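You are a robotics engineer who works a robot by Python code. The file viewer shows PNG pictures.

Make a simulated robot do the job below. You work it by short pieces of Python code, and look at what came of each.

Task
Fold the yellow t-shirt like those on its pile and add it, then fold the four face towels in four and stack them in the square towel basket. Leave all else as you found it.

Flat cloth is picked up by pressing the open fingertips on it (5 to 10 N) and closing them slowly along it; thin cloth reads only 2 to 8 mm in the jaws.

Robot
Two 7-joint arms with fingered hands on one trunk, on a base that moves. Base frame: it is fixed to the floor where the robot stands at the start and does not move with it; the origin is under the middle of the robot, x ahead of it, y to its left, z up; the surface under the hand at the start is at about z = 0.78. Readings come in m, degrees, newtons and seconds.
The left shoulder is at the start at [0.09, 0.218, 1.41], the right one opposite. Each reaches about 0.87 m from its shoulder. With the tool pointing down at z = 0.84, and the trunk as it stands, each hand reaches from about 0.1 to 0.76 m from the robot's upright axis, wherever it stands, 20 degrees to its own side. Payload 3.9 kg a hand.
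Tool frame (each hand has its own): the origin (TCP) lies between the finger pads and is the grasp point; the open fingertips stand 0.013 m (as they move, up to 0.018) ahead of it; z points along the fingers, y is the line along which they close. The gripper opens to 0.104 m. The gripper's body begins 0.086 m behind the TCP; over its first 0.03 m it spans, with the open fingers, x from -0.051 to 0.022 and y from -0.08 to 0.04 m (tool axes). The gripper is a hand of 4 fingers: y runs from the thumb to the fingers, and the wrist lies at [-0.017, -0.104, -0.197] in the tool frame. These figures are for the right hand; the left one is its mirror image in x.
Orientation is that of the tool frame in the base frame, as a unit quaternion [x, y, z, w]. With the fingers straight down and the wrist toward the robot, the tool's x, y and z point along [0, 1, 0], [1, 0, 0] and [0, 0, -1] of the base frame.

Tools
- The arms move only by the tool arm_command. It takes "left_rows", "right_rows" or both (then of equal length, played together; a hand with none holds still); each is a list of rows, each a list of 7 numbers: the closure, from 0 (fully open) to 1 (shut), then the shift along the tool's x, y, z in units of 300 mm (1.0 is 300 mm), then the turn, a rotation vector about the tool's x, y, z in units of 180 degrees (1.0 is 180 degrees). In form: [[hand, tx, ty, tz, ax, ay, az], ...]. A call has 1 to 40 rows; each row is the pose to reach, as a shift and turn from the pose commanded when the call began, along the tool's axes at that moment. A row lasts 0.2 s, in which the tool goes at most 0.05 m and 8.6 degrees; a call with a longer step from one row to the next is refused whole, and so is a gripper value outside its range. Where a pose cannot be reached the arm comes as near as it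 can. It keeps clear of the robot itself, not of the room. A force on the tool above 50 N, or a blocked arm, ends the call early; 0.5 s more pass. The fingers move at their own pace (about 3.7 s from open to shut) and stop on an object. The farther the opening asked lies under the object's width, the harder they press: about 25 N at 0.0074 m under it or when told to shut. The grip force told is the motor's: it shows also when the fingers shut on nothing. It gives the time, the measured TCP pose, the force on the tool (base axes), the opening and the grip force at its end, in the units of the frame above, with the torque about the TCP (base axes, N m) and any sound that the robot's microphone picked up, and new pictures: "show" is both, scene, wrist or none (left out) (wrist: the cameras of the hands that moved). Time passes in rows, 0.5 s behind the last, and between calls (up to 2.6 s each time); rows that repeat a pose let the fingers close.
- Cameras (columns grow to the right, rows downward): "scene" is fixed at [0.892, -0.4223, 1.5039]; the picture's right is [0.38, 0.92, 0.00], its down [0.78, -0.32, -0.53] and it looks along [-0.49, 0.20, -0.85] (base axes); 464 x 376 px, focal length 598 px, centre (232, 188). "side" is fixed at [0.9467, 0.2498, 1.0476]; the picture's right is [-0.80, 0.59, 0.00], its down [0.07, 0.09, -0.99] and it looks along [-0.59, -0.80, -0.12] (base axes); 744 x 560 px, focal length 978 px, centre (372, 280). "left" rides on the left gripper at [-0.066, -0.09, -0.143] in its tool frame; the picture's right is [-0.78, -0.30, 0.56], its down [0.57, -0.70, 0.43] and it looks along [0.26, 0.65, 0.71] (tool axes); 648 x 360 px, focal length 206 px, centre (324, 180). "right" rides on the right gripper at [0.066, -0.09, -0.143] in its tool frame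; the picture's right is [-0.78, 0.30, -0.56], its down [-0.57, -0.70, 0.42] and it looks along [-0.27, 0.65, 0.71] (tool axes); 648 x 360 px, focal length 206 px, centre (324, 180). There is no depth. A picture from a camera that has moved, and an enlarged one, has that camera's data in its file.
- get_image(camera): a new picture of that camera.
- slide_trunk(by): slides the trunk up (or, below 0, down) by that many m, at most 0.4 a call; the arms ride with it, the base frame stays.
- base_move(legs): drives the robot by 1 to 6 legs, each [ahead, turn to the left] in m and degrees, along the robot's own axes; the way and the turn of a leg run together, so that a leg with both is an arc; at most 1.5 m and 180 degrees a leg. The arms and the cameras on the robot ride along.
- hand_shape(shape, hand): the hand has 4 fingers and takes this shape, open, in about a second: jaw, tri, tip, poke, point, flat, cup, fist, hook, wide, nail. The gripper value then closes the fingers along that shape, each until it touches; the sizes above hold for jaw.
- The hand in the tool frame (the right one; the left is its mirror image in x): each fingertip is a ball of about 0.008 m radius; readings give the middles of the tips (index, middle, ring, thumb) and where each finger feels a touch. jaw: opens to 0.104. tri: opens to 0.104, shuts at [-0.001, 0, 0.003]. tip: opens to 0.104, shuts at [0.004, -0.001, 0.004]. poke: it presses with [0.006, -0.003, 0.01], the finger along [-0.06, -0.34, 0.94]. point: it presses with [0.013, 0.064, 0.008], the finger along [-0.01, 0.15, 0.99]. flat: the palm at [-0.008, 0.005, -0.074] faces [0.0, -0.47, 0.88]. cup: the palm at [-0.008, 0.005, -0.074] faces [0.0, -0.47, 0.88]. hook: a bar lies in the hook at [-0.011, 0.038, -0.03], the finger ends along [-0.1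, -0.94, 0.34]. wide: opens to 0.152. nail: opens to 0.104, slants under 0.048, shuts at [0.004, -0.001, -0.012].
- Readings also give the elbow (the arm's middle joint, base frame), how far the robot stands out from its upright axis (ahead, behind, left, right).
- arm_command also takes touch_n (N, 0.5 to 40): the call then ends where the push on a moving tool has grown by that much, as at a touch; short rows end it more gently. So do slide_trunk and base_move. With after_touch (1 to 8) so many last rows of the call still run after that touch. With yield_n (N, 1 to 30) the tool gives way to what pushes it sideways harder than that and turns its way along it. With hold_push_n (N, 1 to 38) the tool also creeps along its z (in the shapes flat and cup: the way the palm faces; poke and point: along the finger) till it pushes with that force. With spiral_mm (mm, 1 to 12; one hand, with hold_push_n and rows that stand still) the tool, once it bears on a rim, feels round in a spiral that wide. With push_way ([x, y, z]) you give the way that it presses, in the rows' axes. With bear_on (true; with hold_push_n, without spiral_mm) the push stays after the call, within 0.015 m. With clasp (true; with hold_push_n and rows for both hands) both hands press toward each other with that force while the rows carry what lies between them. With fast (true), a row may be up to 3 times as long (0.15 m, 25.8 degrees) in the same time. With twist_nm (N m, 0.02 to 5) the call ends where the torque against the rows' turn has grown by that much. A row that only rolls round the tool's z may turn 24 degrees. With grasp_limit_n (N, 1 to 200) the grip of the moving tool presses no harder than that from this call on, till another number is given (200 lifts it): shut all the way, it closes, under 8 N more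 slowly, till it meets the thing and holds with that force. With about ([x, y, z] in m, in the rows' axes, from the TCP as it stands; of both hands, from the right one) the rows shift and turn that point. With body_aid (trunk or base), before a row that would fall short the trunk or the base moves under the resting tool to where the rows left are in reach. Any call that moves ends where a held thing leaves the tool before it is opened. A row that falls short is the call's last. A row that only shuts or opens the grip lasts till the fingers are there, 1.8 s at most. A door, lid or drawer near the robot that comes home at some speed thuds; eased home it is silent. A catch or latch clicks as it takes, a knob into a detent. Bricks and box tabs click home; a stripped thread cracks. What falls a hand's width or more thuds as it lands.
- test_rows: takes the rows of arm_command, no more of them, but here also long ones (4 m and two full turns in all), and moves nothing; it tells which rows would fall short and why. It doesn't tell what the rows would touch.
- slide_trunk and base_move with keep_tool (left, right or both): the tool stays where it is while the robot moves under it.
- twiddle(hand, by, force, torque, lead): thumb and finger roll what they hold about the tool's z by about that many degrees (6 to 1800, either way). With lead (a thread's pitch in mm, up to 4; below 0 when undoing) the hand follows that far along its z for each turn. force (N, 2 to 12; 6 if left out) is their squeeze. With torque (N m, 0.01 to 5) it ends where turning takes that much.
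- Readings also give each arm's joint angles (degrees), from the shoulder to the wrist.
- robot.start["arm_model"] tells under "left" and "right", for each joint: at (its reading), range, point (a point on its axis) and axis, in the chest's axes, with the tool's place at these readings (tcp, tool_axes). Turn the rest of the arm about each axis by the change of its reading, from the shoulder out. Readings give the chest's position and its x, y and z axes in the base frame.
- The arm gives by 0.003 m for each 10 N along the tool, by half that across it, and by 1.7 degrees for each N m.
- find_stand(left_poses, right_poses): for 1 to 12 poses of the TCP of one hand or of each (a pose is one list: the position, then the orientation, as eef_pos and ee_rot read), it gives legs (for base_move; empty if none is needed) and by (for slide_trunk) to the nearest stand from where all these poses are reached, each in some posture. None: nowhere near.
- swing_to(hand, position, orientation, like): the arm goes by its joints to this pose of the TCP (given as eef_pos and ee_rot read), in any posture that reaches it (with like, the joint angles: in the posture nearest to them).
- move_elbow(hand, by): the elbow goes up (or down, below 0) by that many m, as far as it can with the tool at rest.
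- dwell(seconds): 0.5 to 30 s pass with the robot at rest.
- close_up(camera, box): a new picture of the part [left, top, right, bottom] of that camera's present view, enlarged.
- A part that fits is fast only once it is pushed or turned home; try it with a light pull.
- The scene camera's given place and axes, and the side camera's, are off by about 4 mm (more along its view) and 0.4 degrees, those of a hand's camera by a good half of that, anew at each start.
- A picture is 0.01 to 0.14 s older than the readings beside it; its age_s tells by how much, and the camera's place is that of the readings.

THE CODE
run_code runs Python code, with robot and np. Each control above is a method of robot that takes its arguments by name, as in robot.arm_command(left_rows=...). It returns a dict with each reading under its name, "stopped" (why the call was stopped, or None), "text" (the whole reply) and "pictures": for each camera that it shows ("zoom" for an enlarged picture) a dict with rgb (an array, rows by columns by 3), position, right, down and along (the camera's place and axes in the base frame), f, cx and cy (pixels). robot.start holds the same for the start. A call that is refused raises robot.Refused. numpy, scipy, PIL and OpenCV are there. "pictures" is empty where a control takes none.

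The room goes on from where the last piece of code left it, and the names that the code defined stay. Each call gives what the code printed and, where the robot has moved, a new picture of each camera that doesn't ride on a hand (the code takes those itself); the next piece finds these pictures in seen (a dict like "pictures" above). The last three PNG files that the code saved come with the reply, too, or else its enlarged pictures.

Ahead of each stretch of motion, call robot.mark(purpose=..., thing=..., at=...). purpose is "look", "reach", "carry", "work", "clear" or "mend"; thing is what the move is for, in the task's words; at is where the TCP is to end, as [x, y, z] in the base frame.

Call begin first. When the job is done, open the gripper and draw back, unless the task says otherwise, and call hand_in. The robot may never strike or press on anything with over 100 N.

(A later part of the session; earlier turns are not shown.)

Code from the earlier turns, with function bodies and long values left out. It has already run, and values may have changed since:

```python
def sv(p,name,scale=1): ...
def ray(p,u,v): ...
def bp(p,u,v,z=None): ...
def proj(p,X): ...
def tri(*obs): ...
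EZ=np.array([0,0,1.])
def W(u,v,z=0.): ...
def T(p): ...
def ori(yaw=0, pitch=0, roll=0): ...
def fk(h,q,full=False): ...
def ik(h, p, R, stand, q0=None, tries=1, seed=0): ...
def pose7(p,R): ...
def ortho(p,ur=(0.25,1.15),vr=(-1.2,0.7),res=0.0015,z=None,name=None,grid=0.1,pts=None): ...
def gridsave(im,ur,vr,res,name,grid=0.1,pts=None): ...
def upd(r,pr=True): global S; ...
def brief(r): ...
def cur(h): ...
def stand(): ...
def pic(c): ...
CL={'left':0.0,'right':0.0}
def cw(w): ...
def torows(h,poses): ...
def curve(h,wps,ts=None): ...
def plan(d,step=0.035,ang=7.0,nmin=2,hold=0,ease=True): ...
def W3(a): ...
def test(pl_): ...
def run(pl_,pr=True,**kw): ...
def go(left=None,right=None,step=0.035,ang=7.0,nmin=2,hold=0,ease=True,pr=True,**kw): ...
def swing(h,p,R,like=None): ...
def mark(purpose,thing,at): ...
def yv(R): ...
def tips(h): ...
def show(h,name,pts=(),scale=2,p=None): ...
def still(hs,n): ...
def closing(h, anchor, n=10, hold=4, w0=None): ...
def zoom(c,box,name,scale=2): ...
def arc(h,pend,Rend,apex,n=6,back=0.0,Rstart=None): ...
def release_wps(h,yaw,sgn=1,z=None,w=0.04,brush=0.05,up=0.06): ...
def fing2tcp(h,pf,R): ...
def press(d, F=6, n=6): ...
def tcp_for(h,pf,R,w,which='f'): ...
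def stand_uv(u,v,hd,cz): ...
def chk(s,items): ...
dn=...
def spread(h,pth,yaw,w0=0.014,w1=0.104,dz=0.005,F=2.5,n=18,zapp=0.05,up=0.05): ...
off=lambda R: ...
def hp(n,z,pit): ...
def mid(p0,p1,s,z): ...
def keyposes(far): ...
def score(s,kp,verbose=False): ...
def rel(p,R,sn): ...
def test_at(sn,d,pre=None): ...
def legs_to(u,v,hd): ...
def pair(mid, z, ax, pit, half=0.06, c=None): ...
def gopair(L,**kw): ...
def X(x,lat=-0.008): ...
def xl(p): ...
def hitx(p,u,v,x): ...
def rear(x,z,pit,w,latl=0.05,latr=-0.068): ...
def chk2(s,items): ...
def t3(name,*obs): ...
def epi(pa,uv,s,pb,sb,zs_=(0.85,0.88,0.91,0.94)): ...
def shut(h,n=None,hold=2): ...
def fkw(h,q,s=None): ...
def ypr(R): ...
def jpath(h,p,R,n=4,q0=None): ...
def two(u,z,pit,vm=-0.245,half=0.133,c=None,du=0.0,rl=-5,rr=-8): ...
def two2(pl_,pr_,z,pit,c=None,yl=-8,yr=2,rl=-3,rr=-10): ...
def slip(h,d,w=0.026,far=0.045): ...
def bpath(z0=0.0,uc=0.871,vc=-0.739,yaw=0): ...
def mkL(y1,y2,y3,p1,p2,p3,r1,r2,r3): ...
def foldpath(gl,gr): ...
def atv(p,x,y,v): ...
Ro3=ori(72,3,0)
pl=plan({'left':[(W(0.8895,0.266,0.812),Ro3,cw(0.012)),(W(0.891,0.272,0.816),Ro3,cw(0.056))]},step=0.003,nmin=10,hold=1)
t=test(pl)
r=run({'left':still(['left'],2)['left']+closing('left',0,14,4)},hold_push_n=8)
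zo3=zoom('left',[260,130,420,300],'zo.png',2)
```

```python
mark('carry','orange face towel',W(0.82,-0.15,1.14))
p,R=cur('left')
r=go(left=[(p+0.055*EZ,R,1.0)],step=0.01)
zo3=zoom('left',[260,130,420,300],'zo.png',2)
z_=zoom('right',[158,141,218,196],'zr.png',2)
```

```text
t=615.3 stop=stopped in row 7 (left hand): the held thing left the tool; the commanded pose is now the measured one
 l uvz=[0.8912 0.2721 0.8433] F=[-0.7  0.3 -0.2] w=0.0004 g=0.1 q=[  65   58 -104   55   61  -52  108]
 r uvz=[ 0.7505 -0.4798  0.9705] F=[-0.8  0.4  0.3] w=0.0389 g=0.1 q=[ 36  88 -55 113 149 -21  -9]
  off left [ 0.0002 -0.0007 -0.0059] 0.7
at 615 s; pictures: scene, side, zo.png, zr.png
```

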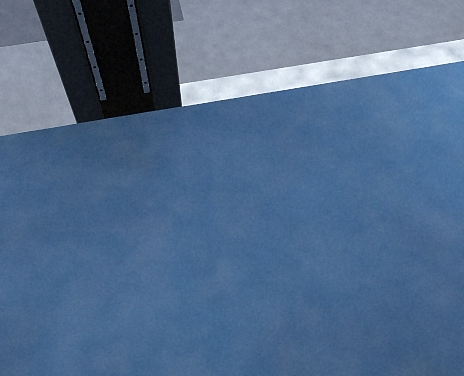

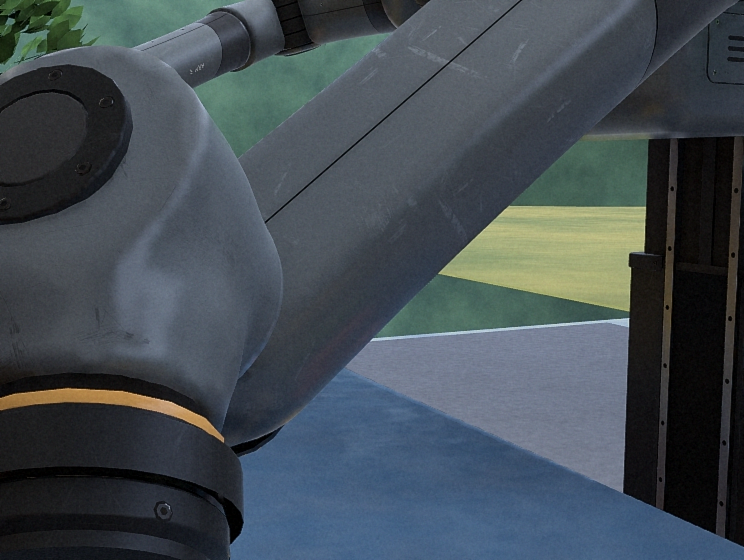

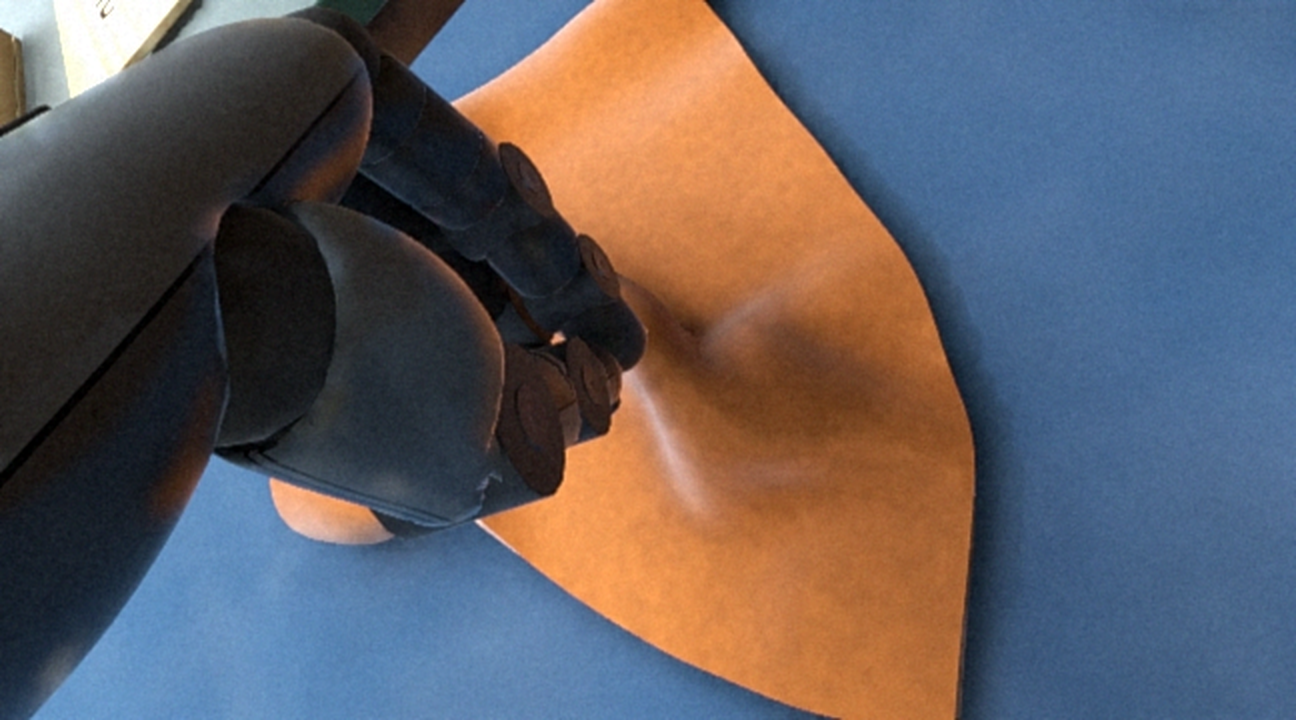

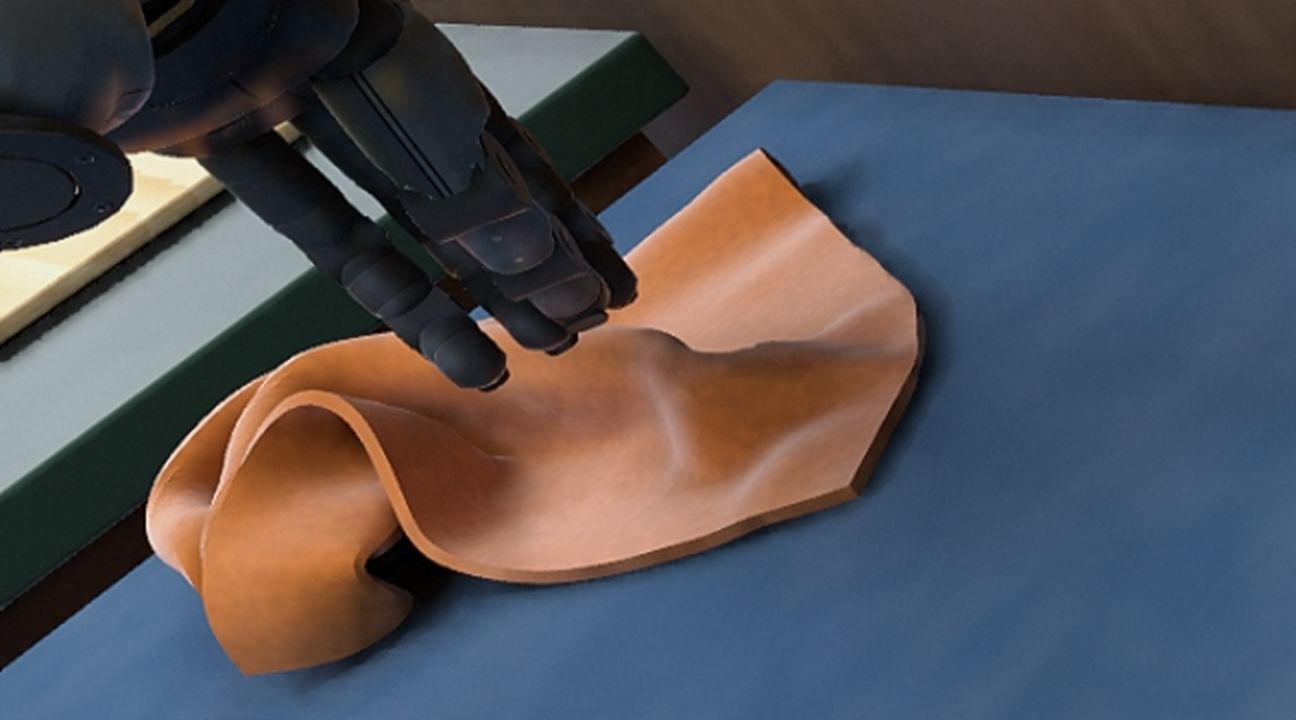

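```python
zo3=zoom('left',[250,130,480,350],'zo.png',2)
ortho(zo3,(0.80,1.03),(0.15,0.42),0.0003,0.785,'oo.png',0.02,pts=[T(x) for x in dn('left',0.785)])
```

```text
at 615 s; pictures: zo.png, oo.png
```

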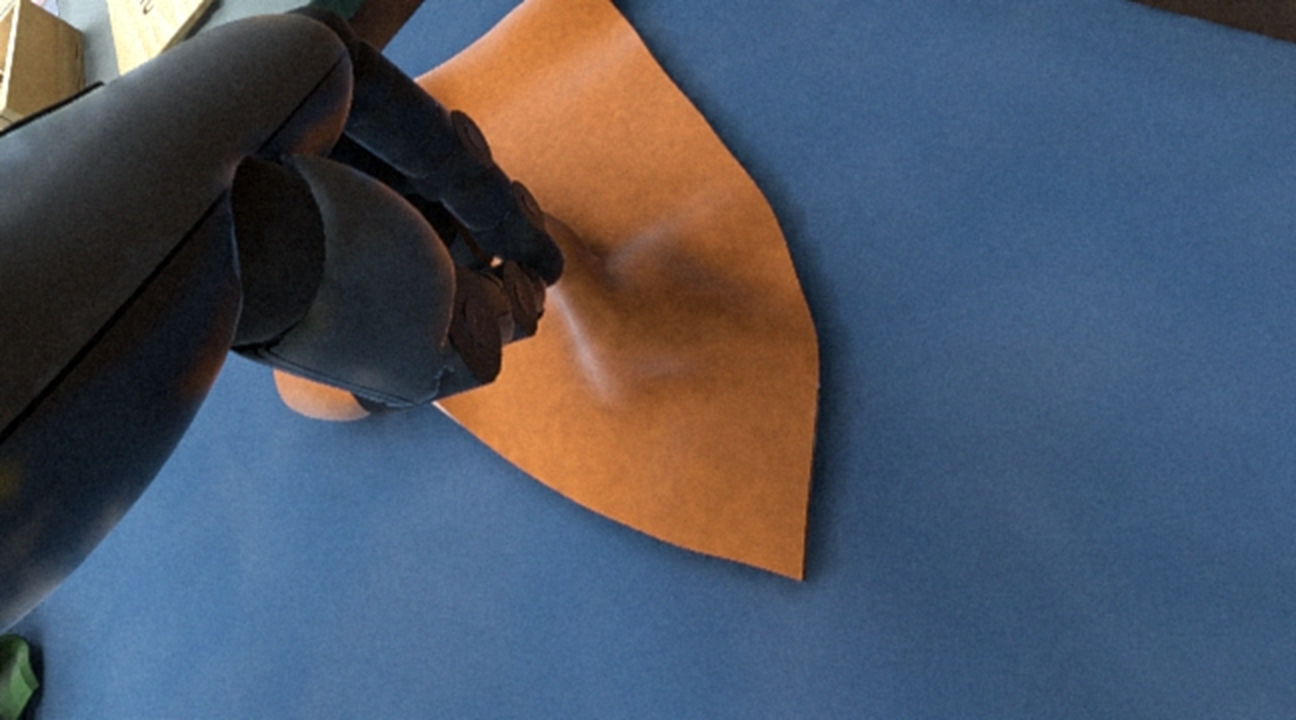

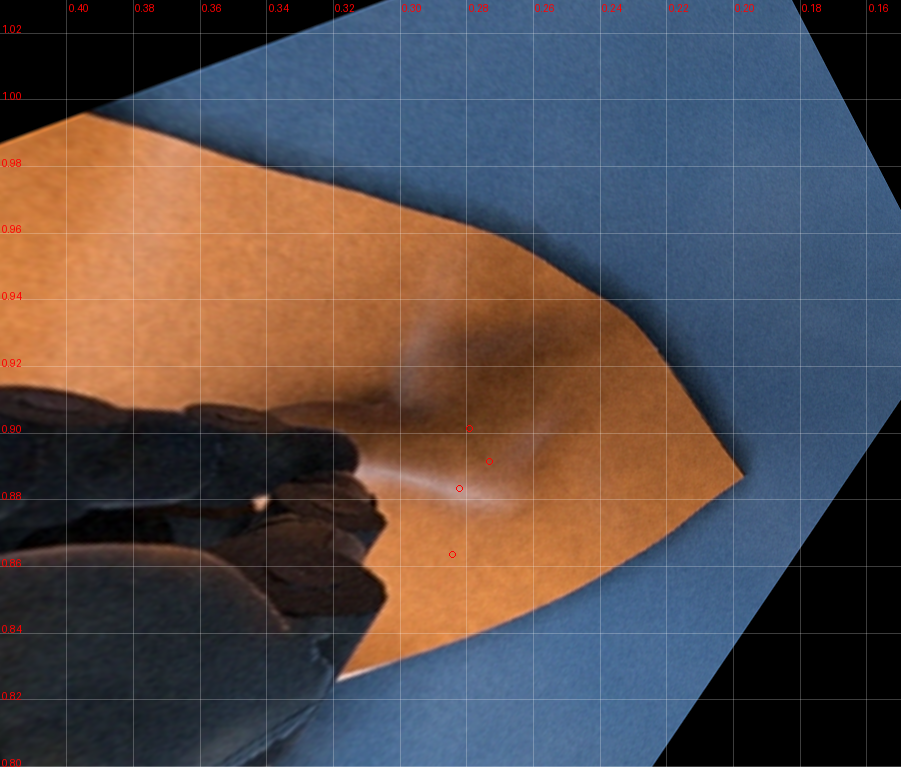

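```python
mark('mend','orange face towel',W(0.907,0.2555,0.795))
CL['left']=1.0
Ro=ori(30,1,0)
pl=plan({'left':[(W(0.90,0.262,0.842),ori(45,2,0),cw(0.04)),(W(0.907,0.2545,0.812),Ro,cw(0.052))]},step=0.01,ang=4.5,hold=1)
t=test({'left':pl['left']+[(W(0.907,0.2545,0.788),Ro,0.5)]});print(len(pl['left']),t[:200])
if t.startswith('every'):
    r=run(pl)
    r=go(left=[(W(0.907,0.2545,0.785),Ro,None)],step=0.008,touch_n=4,ease=False)
    zo3=zoom('left',[260,130,420,300],'zo.png',2)
    ortho(zo3,(0.80,1.03),(0.15,0.42),0.0003,0.785,'oo.png',0.02,pts=[T(x) for x in dn('left',0.785)])
    z_=zoom('right',[165,151,225,196],'zr.png',2)
```

```text
12 every row is in reach
left fingertips at the last pose, as now bent (base frame): [[0.949, 0.09, 0.784], [0.94, 0.106, 0.785], [0.93, 0.123, 0.787], [0.939, 0.094, 0.789]]
t=618.0 stop=None
 l uvz=[0.9073 0.2547 0.8125] F=[-0.3  0.6 -0.3] w=0.0490 g=0.0 q=[  61   60 -108   53   63  -19   74]
 r uvz=[ 0.7503 -0.4798  0.9705] F=[-0.7  0.5  0.5] w=0.0389 g=0.1 q=[ 35  88 -55 113 149 -21  -9]
t=619.6 stop=stopped in row 4 (left hand): the force on the tool changed by as much as was asked; the commanded pose now lies on the row's line, as far along as the tool got
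 l uvz=[0.907  0.2546 0.7966] F=[0.  0.8 1.4] w=0.0518 g=0.0 q=[  59   57 -107   49   65  -18   73]
 r uvz=[ 0.75   -0.4799  0.9705] F=[-0.6  0.3  0.7] w=0.0389 g=0.0 q=[ 35  88 -55 113 149 -21  -9]
  off left [-0.      0.0001  0.0116] 0.2
at 620 s; pictures: scene, side, zo.png, oo.png, zr.png
```

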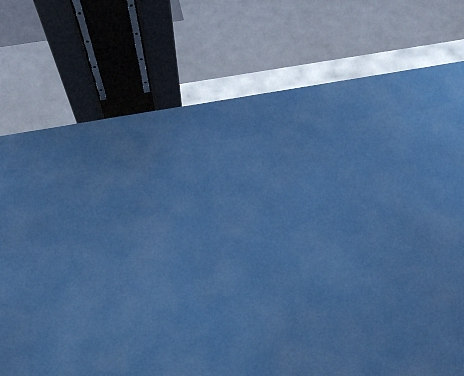

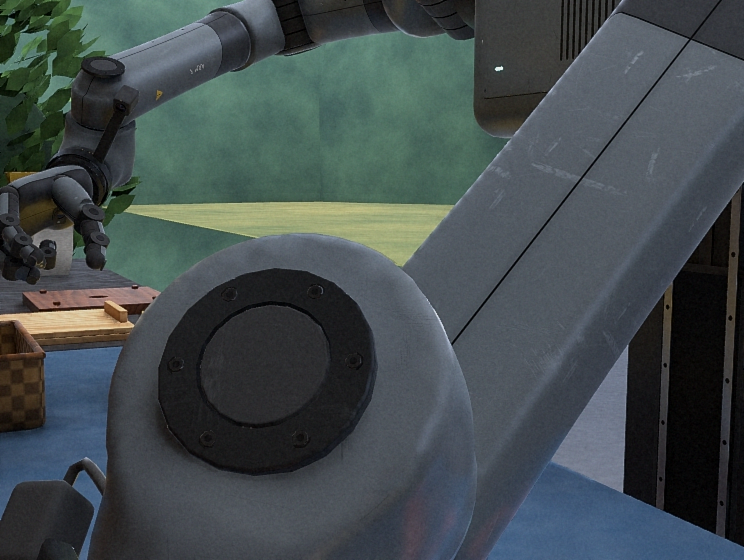

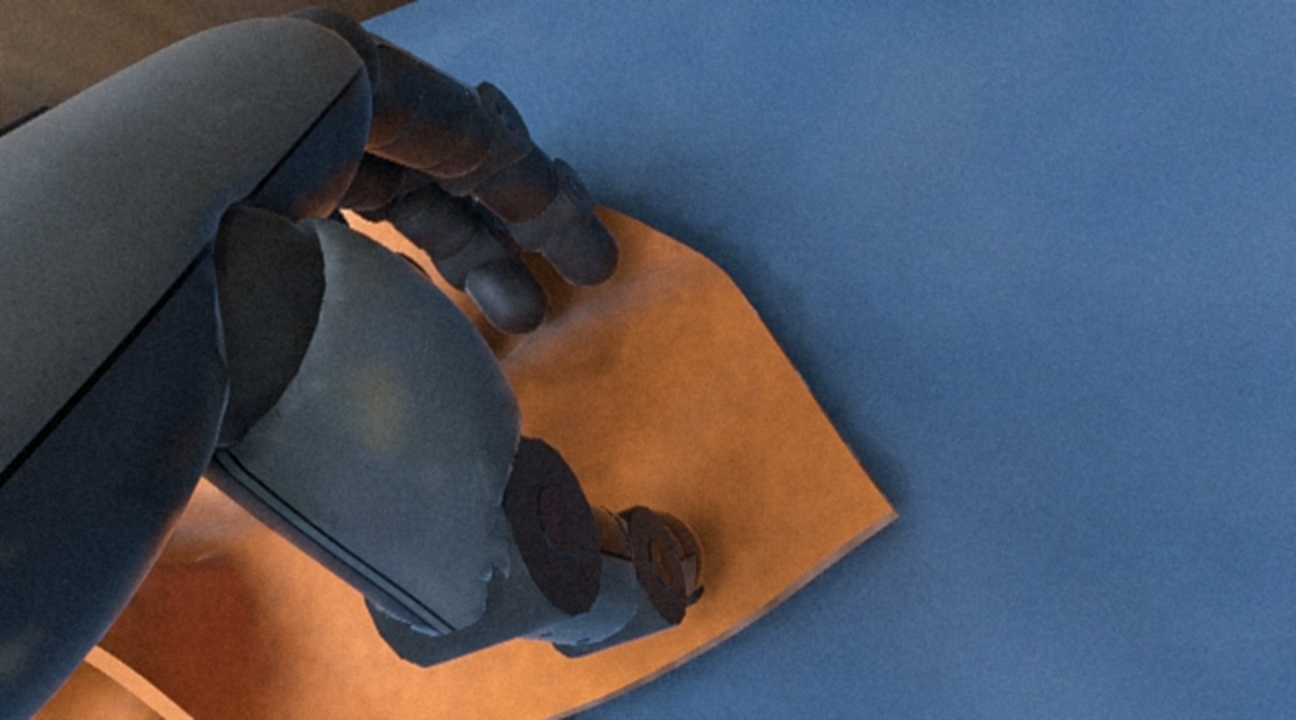

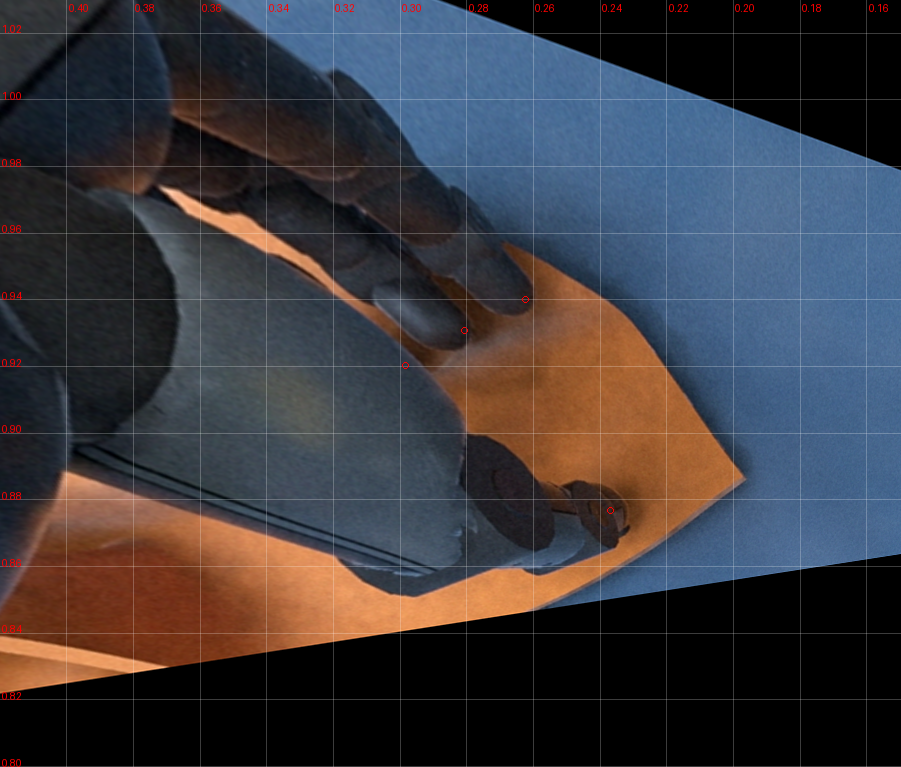

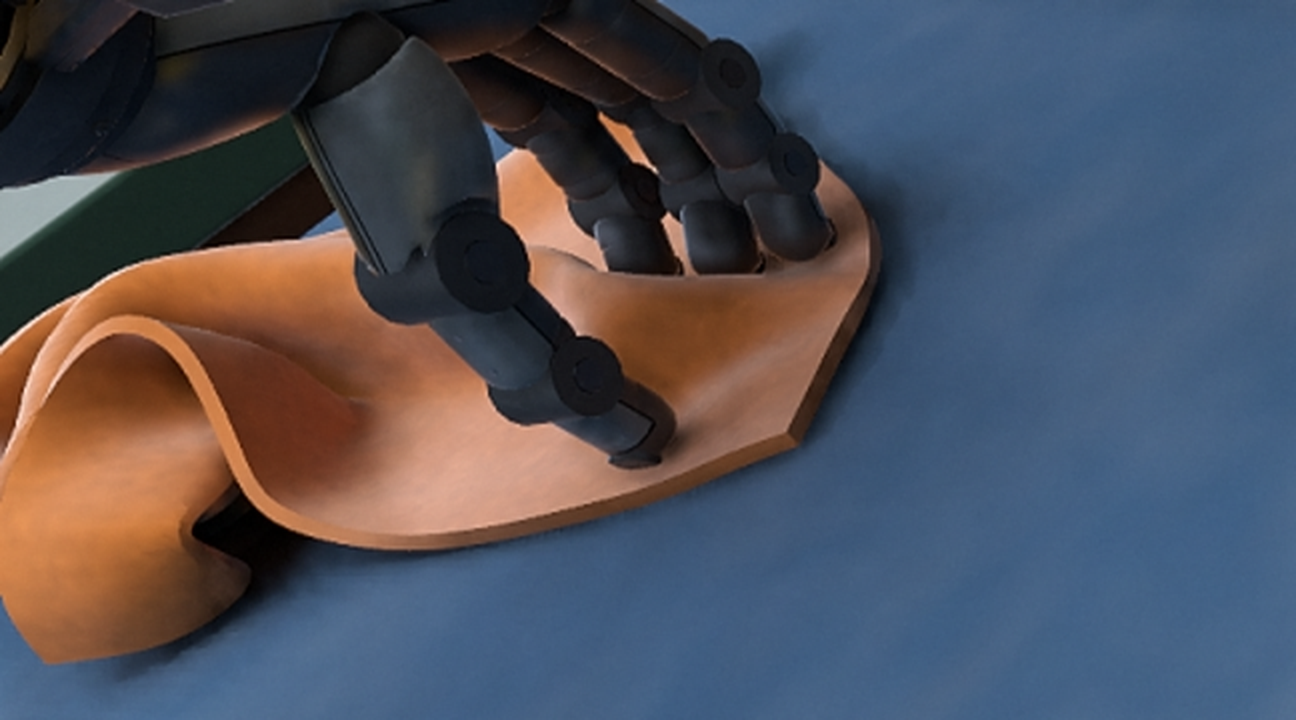

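```python
r=run({'left':still(['left'],2)['left']+closing('left',0,13,4)},hold_push_n=7)
print(r['left_fingertips'])
zo3=zoom('left',[260,130,420,300],'zo.png',2)
z_=zoom('right',[165,151,225,196],'zr.png',2)
```

```text
t=626.5 stop=None
 l uvz=[0.9072 0.255  0.7949] F=[-0.8  0.7  7.4] w=0.0097 g=25.2 q=[  59   56 -107   48   64  -17   73]
 r uvz=[ 0.7495 -0.4804  0.9707] F=[-0.9  0.3  0.5] w=0.0389 g=0.0 q=[ 35  88 -55 113 149 -21  -9]
[[-0.008, 0.0133, 0.0046], [0.0109, 0.0114, 0.0029], [0.0299, 0.0088, 0.0008], [-0.0006, -0.0061, -0.0003]]
at 627 s; pictures: scene, side, zo.png, zr.png
```

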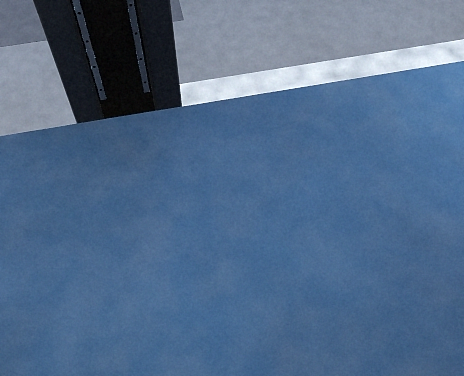

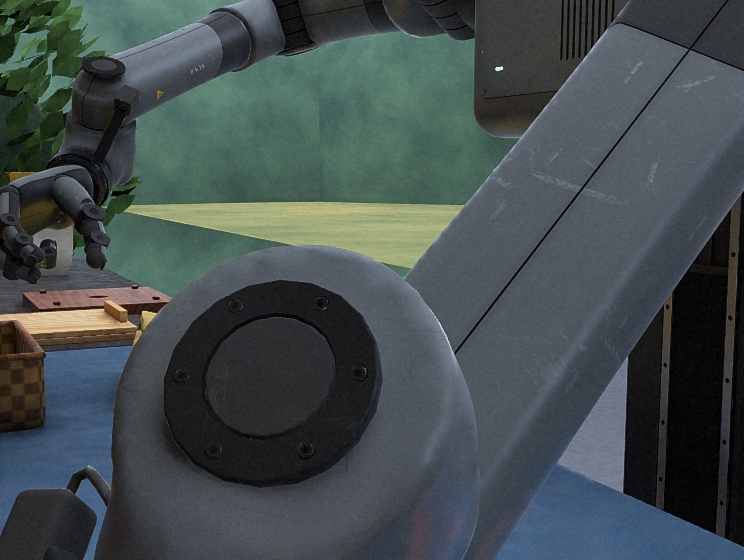

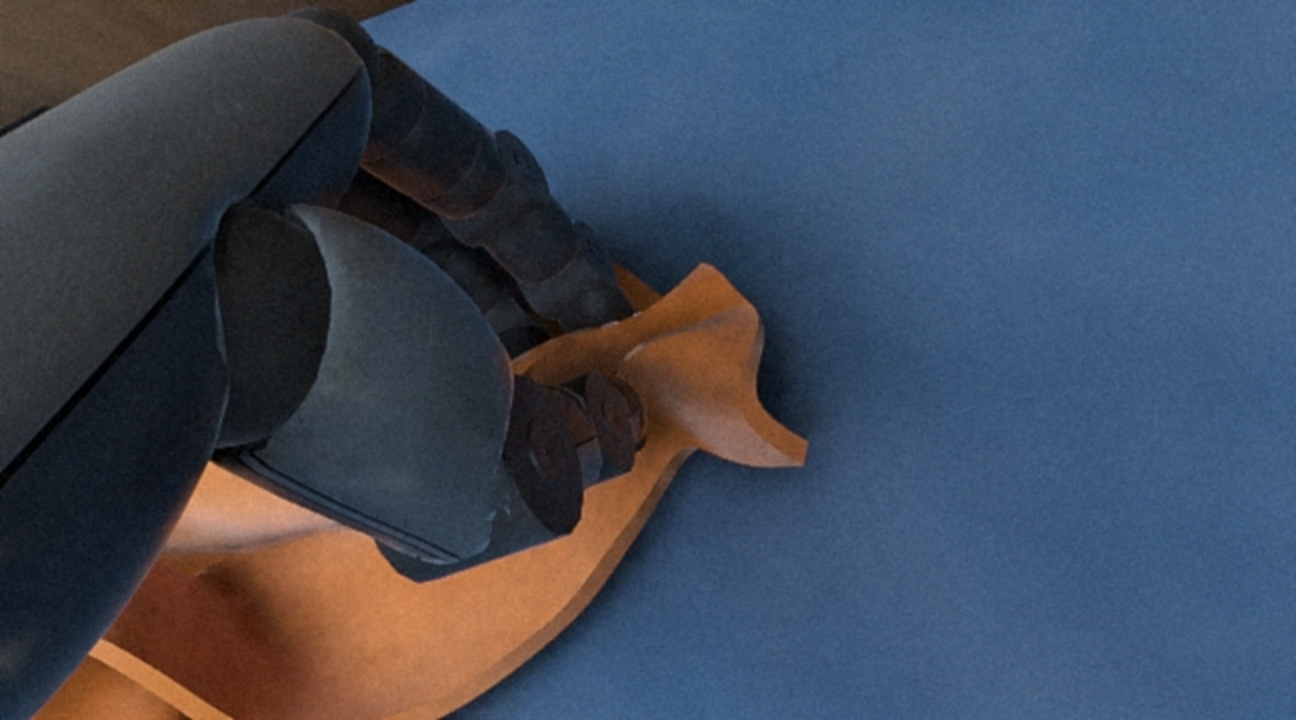

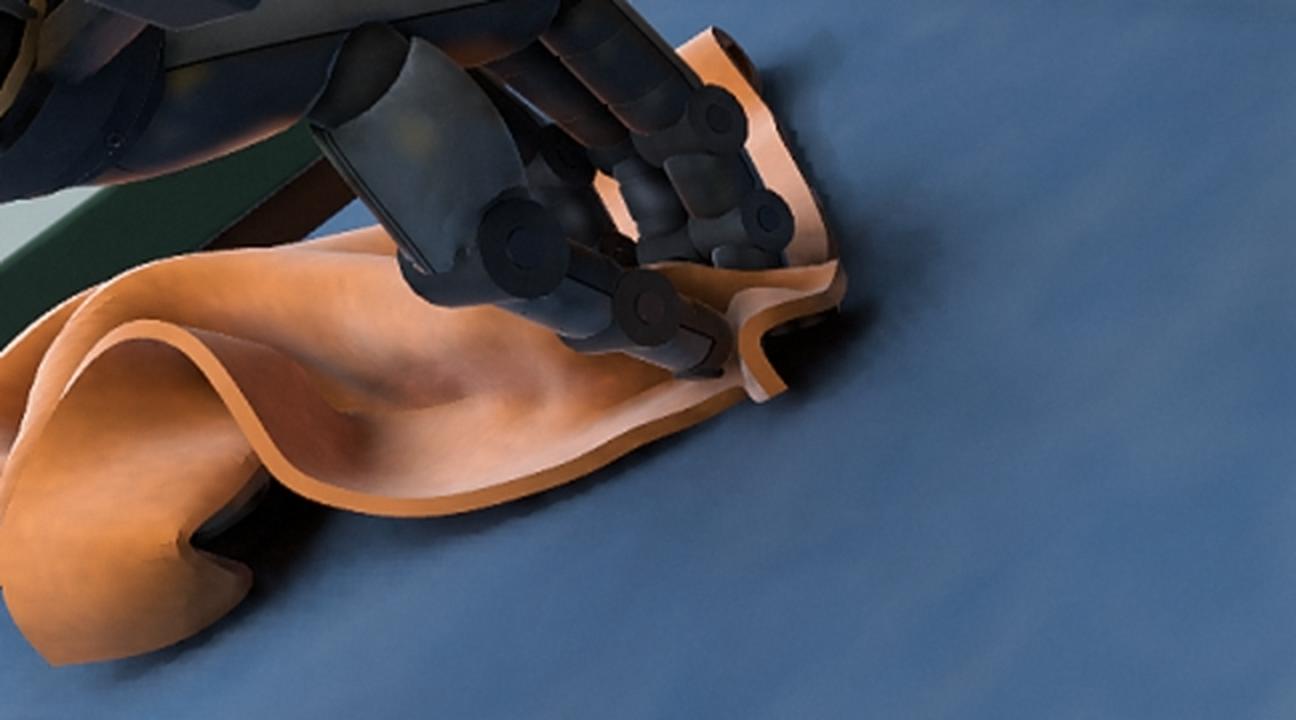

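```python
mark('carry','orange face towel',W(0.66,-0.15,1.17))
pl=plan({'left':[(W(0.907,0.255,0.845),Ro,1.0),(W(0.89,0.22,0.99),ori(22,10,-6),None),(W(0.845,0.04,1.115),ori(8,24,-15),None),(W(0.816,-0.15,1.14),ori(0,30,-20),None)]},step=0.028,hold=1)
t=test(pl);print(len(pl['left']),t[:200])
if t.startswith('every'):
    r=run(pl)
    if not r['stopped'] and r['left_width']>0.0015:
        r=robot.slide_trunk(by=0.03);upd(r,False)
        r=robot.base_move(legs=[[-0.156,0]]);upd(r)
        print(stand(),np.round(T(np.r_[stand()[:2],0]),3))
```

```text
25 every row is in reach
left fingertips at the last pose, as now bent (base frame): [[0.789, -0.3, 1.143], [0.794, -0.282, 1.138], [0.797, -0.264, 1.132], [0.774, -0.289, 1.135]]
t=631.8 stop=None
 l uvz=[ 0.8179 -0.1494  1.1376] F=[-0.7  0.2 -0.6] w=0.0079 g=24.7 q=[ 71  92 -86 134   3 -37 116]
 r uvz=[ 0.7503 -0.48    0.9703] F=[-0.9  0.4  0.7] w=0.0389 g=0.0 q=[ 35  88 -55 113 149 -21  -9]
  off left [ 0.0019  0.0006 -0.0024] 0.6
t=634.7 stop=None
 l uvz=[ 0.6588 -0.1503  1.1685] F=[-0.5  0.3 -0.8] w=0.0079 g=24.9 q=[ 70  92 -85 133   2 -36 117]
 r uvz=[ 0.5912 -0.4805  1.0015] F=[-0.7  0.3  0.2] w=0.0389 g=0.0 q=[ 36  88 -56 113 150 -21  -9]
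(0.0236, -0.3031, -9.5, 1.2779) [ 0.076 -0.294  0.   ]
at 635 s; pictures: scene, side
```

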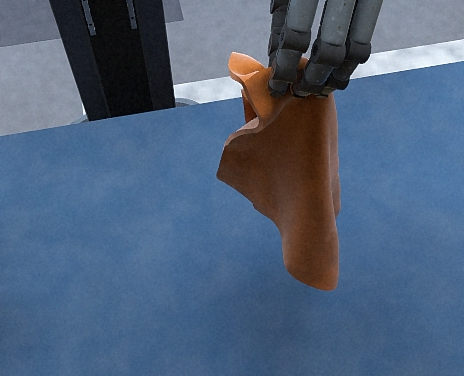

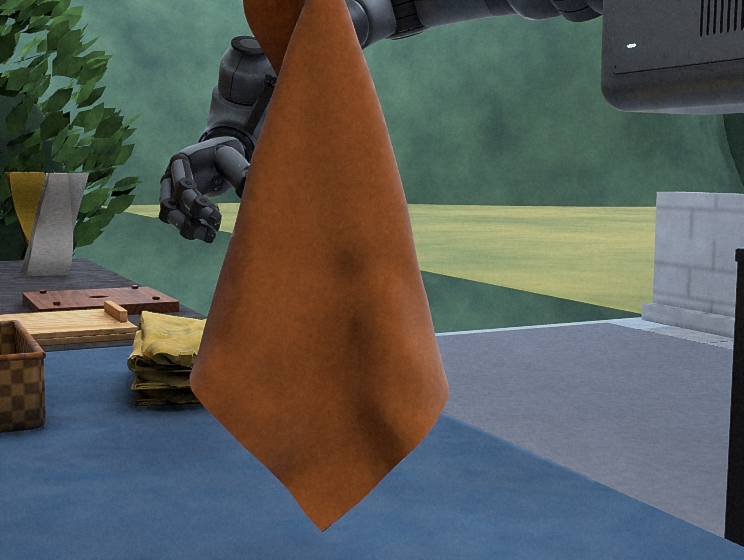

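```python
zs=zoom('scene',[190,50,390,340],'zs.png',2)
zr=zoom('right',[100,20,320,260],'zr.png',2)
zl=zoom('left',[270,180,450,360],'zl.png',2)
```

```text
at 637 s; pictures: zs.png, zr.png, zl.png
```

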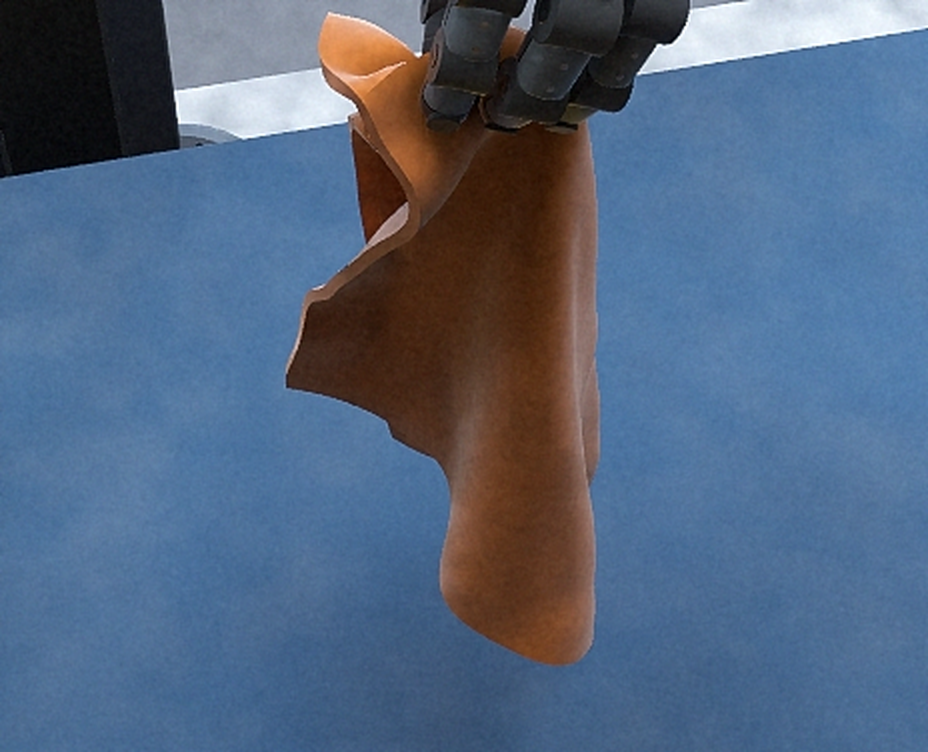

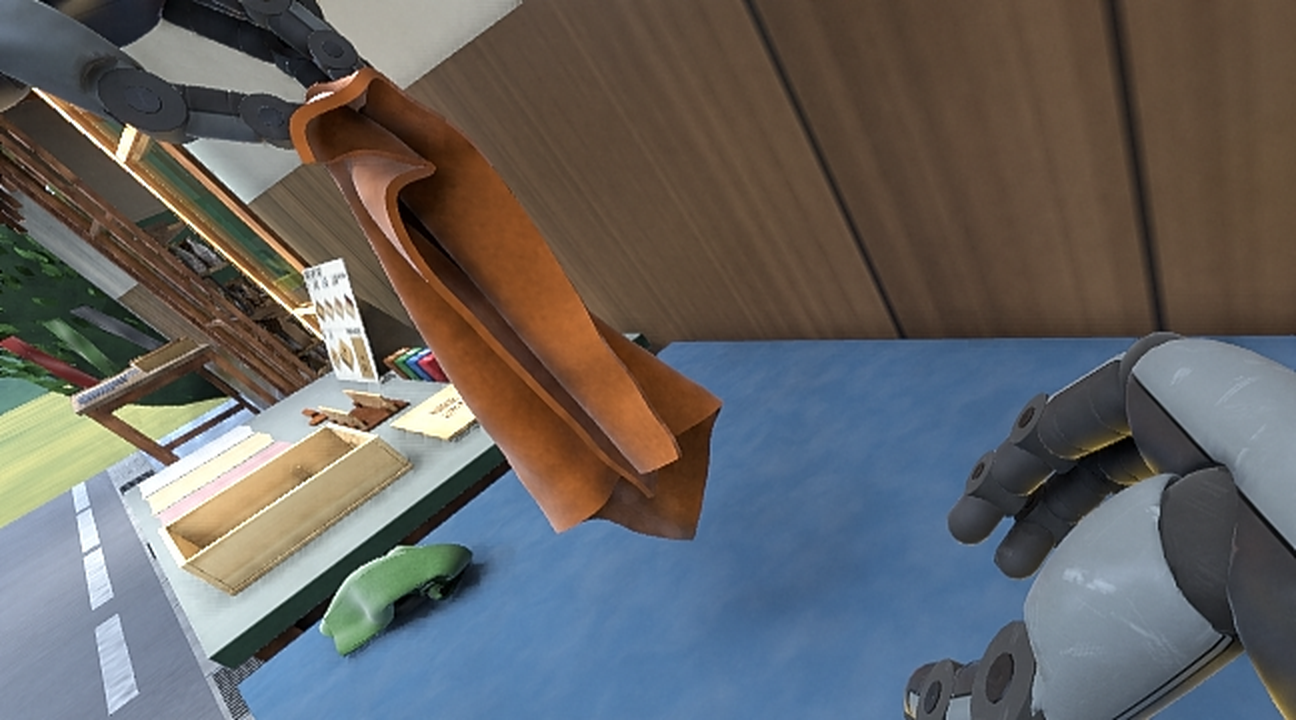

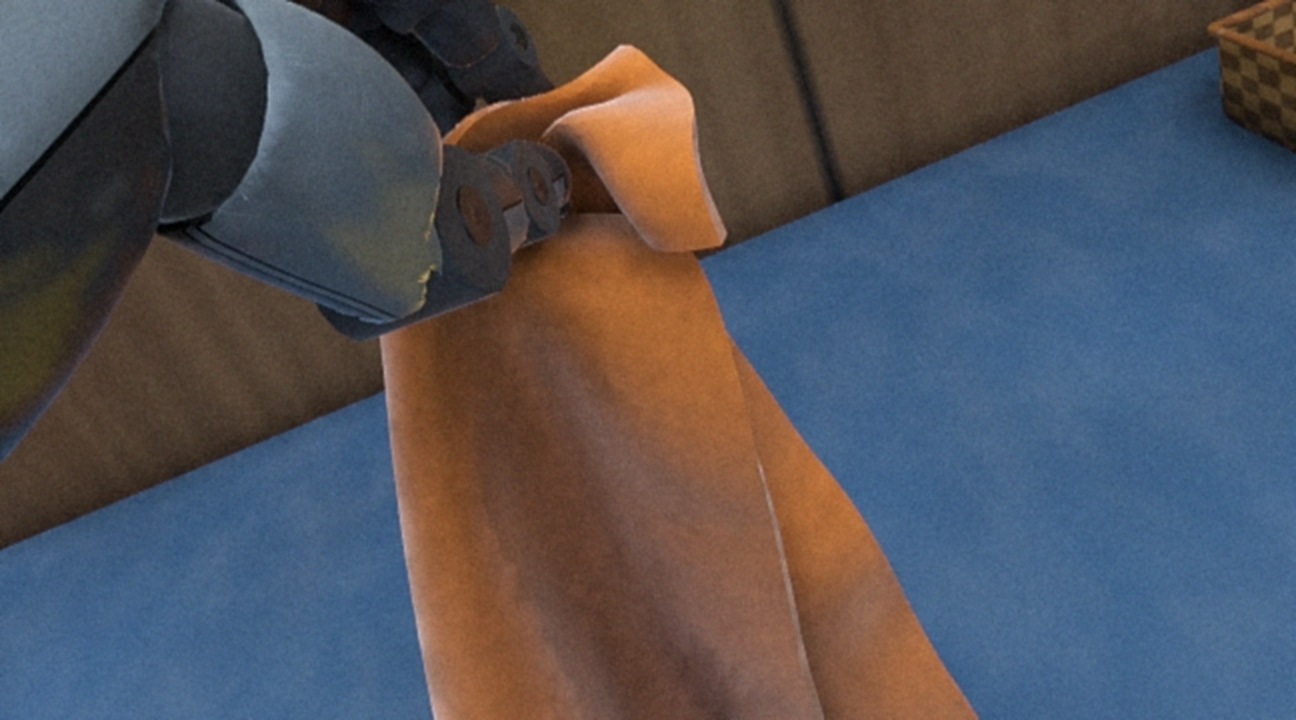

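```python
Cf=t3('far corner',(zs,288,385,2),(zr,678,458,2))
z=T(Cf)[2]
print('far bottom edge S',[np.round(T(bp(zs,a/2,b/2,z))[:2],3) for a,b in [(288,387),(330,393),(388,420)]])
print('far bottom edge R',[np.round(T(bp(zr,a/2,b/2,z))[:2],3) for a,b in [(678,458),(660,468),(643,474)]])
for zz in (z-0.03,z-0.015,z,z+0.015):
    P=bp(zr,652/2,494/2,zz);print('near corner',np.round(T(P),3),np.round(proj(zs,P)[0]*2))
zs2=zoom('scene',[200,100,300,240],'zs.png',2)
zr2=zoom('right',[200,130,270,220],'zr.png',2)
```

```text
far corner [ 0.649 -0.214  0.975] 17.0
far bottom edge S [array([ 0.635, -0.207]), array([ 0.642, -0.191]), array([ 0.659, -0.171])]
far bottom edge R [array([ 0.653, -0.236]), array([ 0.644, -0.229]), array([ 0.637, -0.22 ])]
near corner [ 0.645 -0.186  0.945] [344. 434.]
near corner [ 0.635 -0.216  0.96 ] [267. 410.]
near corner [ 0.625 -0.246  0.975] [187. 384.]
near corner [ 0.615 -0.276  0.99 ] [104. 357.]
at 640 s; pictures: zs.png, zr.png
```

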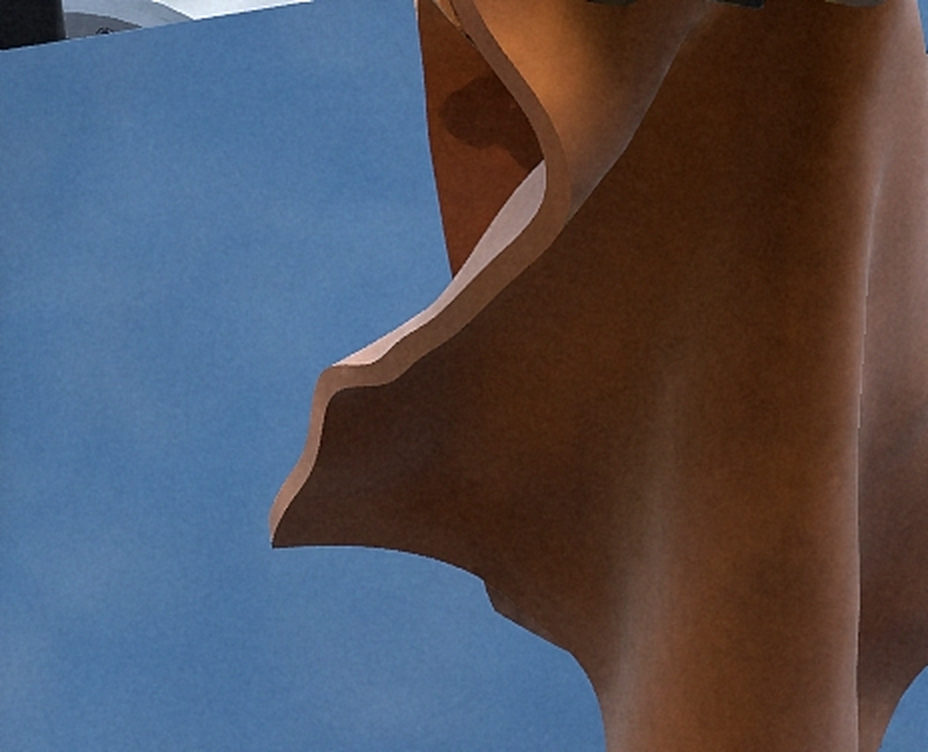

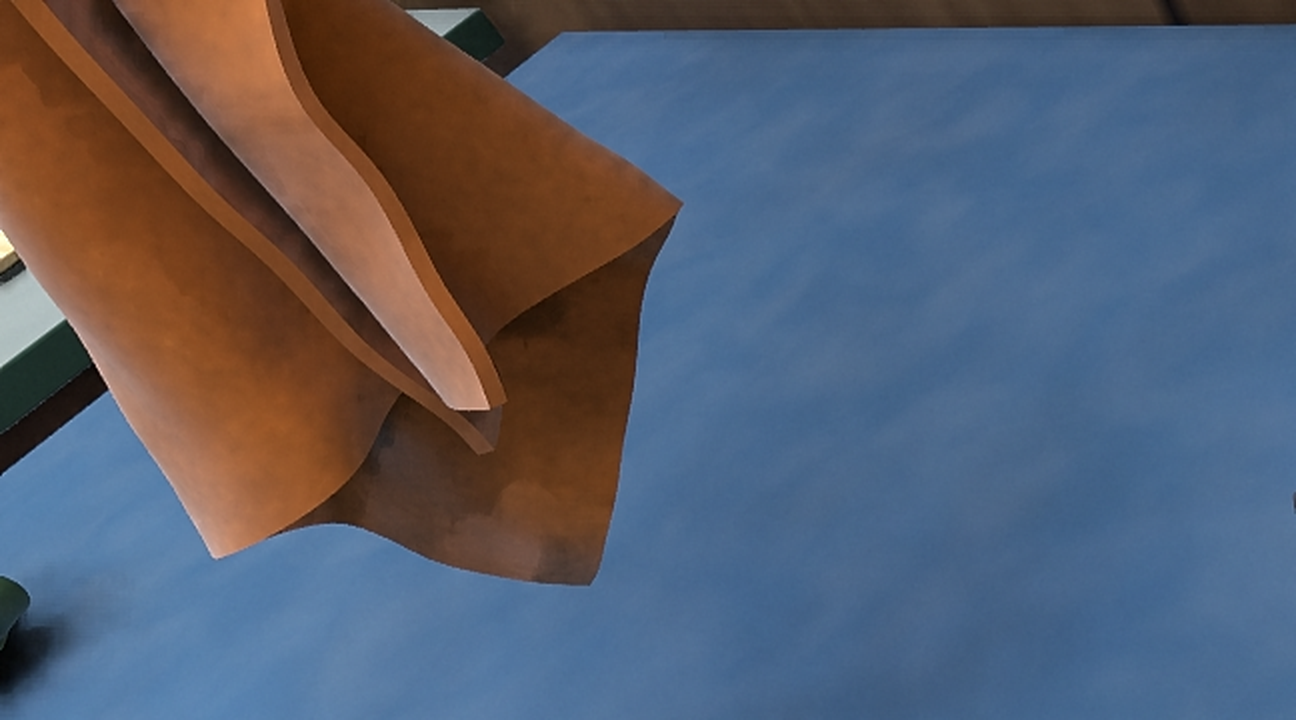

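```python
Cf=t3('far corner',(zs2,272,545,2),(zr2,497,405,2))
Cn=t3('near corner',(zs2,495,610,2),(zr2,487,450,2))
z=T(Cf)[2]
print('far bottom edge S',[np.round(T(bp(zs2,a/2,b/2,z))[:2],3) for a,b in [(272,547),(370,548),(484,580),(570,652)]])
print('far bottom edge R',[np.round(T(bp(zr2,a/2,b/2,z))[:2],3) for a,b in [(490,409),(452,408)]])
t3('kink',(zs2,325,380,2),(zr2,360,155,2))
zs3=zoom('scene',[200,100,300,240],'zs.png',2)
zr3=zoom('right',[200,130,270,220],'zr.png',2)
print(zs3['age_s'] if 'age_s' in zs3 else zs3.keys())
```

```text
far corner [ 0.636 -0.211  0.967] 8.6
near corner [ 0.643 -0.167  0.938] 5.6
far bottom edge S [array([ 0.633, -0.209]), array([ 0.638, -0.191]), array([ 0.649, -0.171]), array([ 0.668, -0.159])]
far bottom edge R [array([ 0.636, -0.215]), array([ 0.635, -0.202])]
kink [ 0.647 -0.204  1.028] 25.9
0.045
at 640 s; pictures: zs.png, zr.png
```

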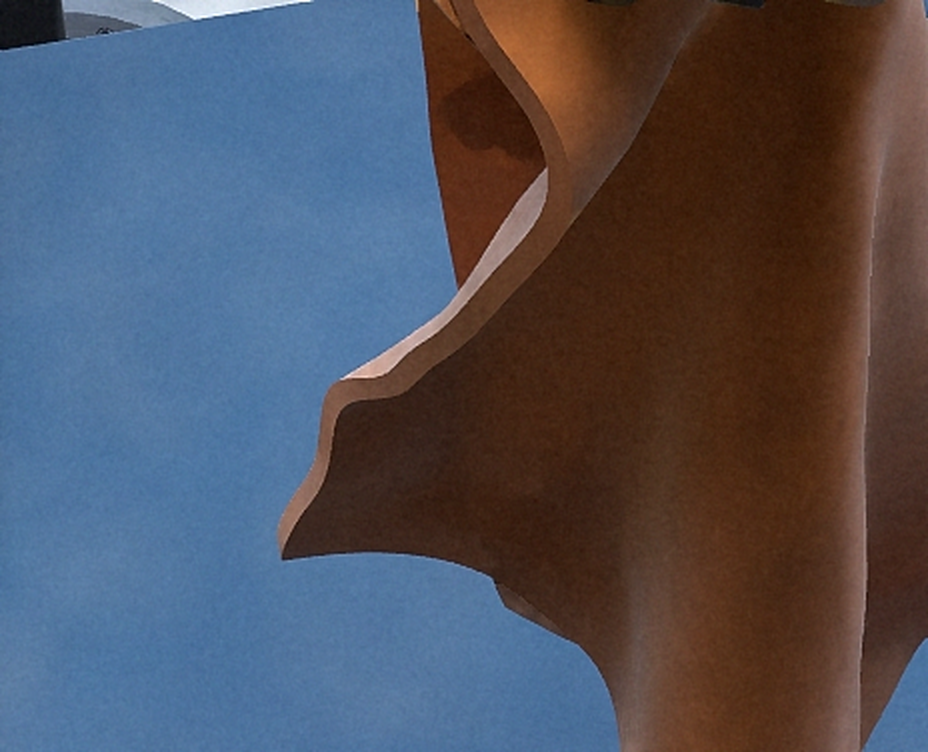

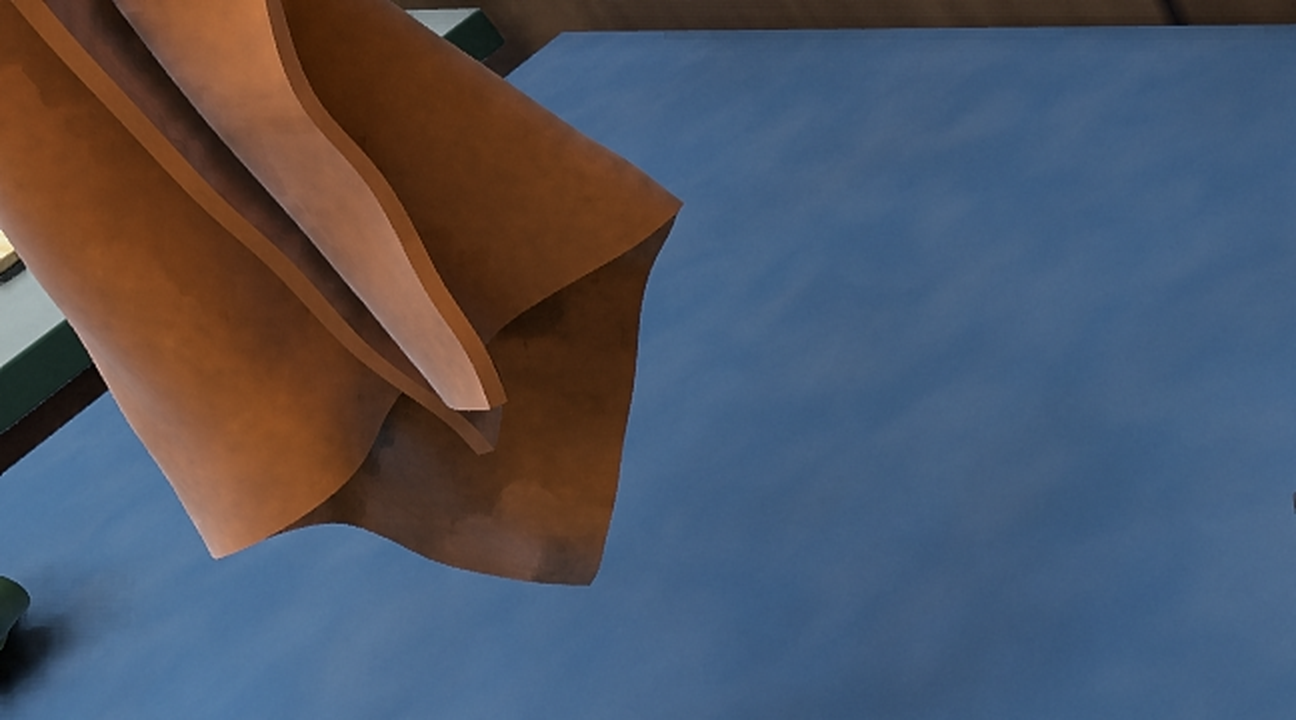

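```python
Rg=ori(-6,0,72);tg=W(0.642,-0.192,0.981)
pre=tg-0.048*Rg.apply([0,0,1])
mark('reach','orange face towel',tg)
pl=plan({'right':[(W(0.625,-0.33,1.005),ori(0,0,66),None),(pre,Rg,cw(0.04))]},step=0.035,hold=1)
t=test({'right':pl['right']+[(tg,Rg,0.6)]});print(len(pl['right']),t[:200])
if t.startswith('every'):
    r=run(pl)
    zs=zoom('scene',[160,100,300,240],'zs.png',2)
    zr=zoom('right',[240,150,400,310],'zr.png',2)
```

```text
10 every row is in reach
right fingertips at the last pose, as now bent (base frame): [[0.629, -0.302, 0.988], [0.626, -0.308, 0.969], [0.577, -0.357, 0.969], [0.574, -0.29, 0.98]]
t=642.0 stop=None
 l uvz=[ 0.6605 -0.1504  1.1675] F=[-0.4  0.2 -0.9] w=0.0079 g=24.7 q=[ 70  92 -85 133   2 -36 117]
 r uvz=[ 0.6387 -0.2379  0.9951] F=[-1.2  0.2  0.5] w=0.0389 g=0.1 q=[ 65  54 -88 110 150  28   8]
at 643 s; pictures: scene, side, zs.png, zr.png
```

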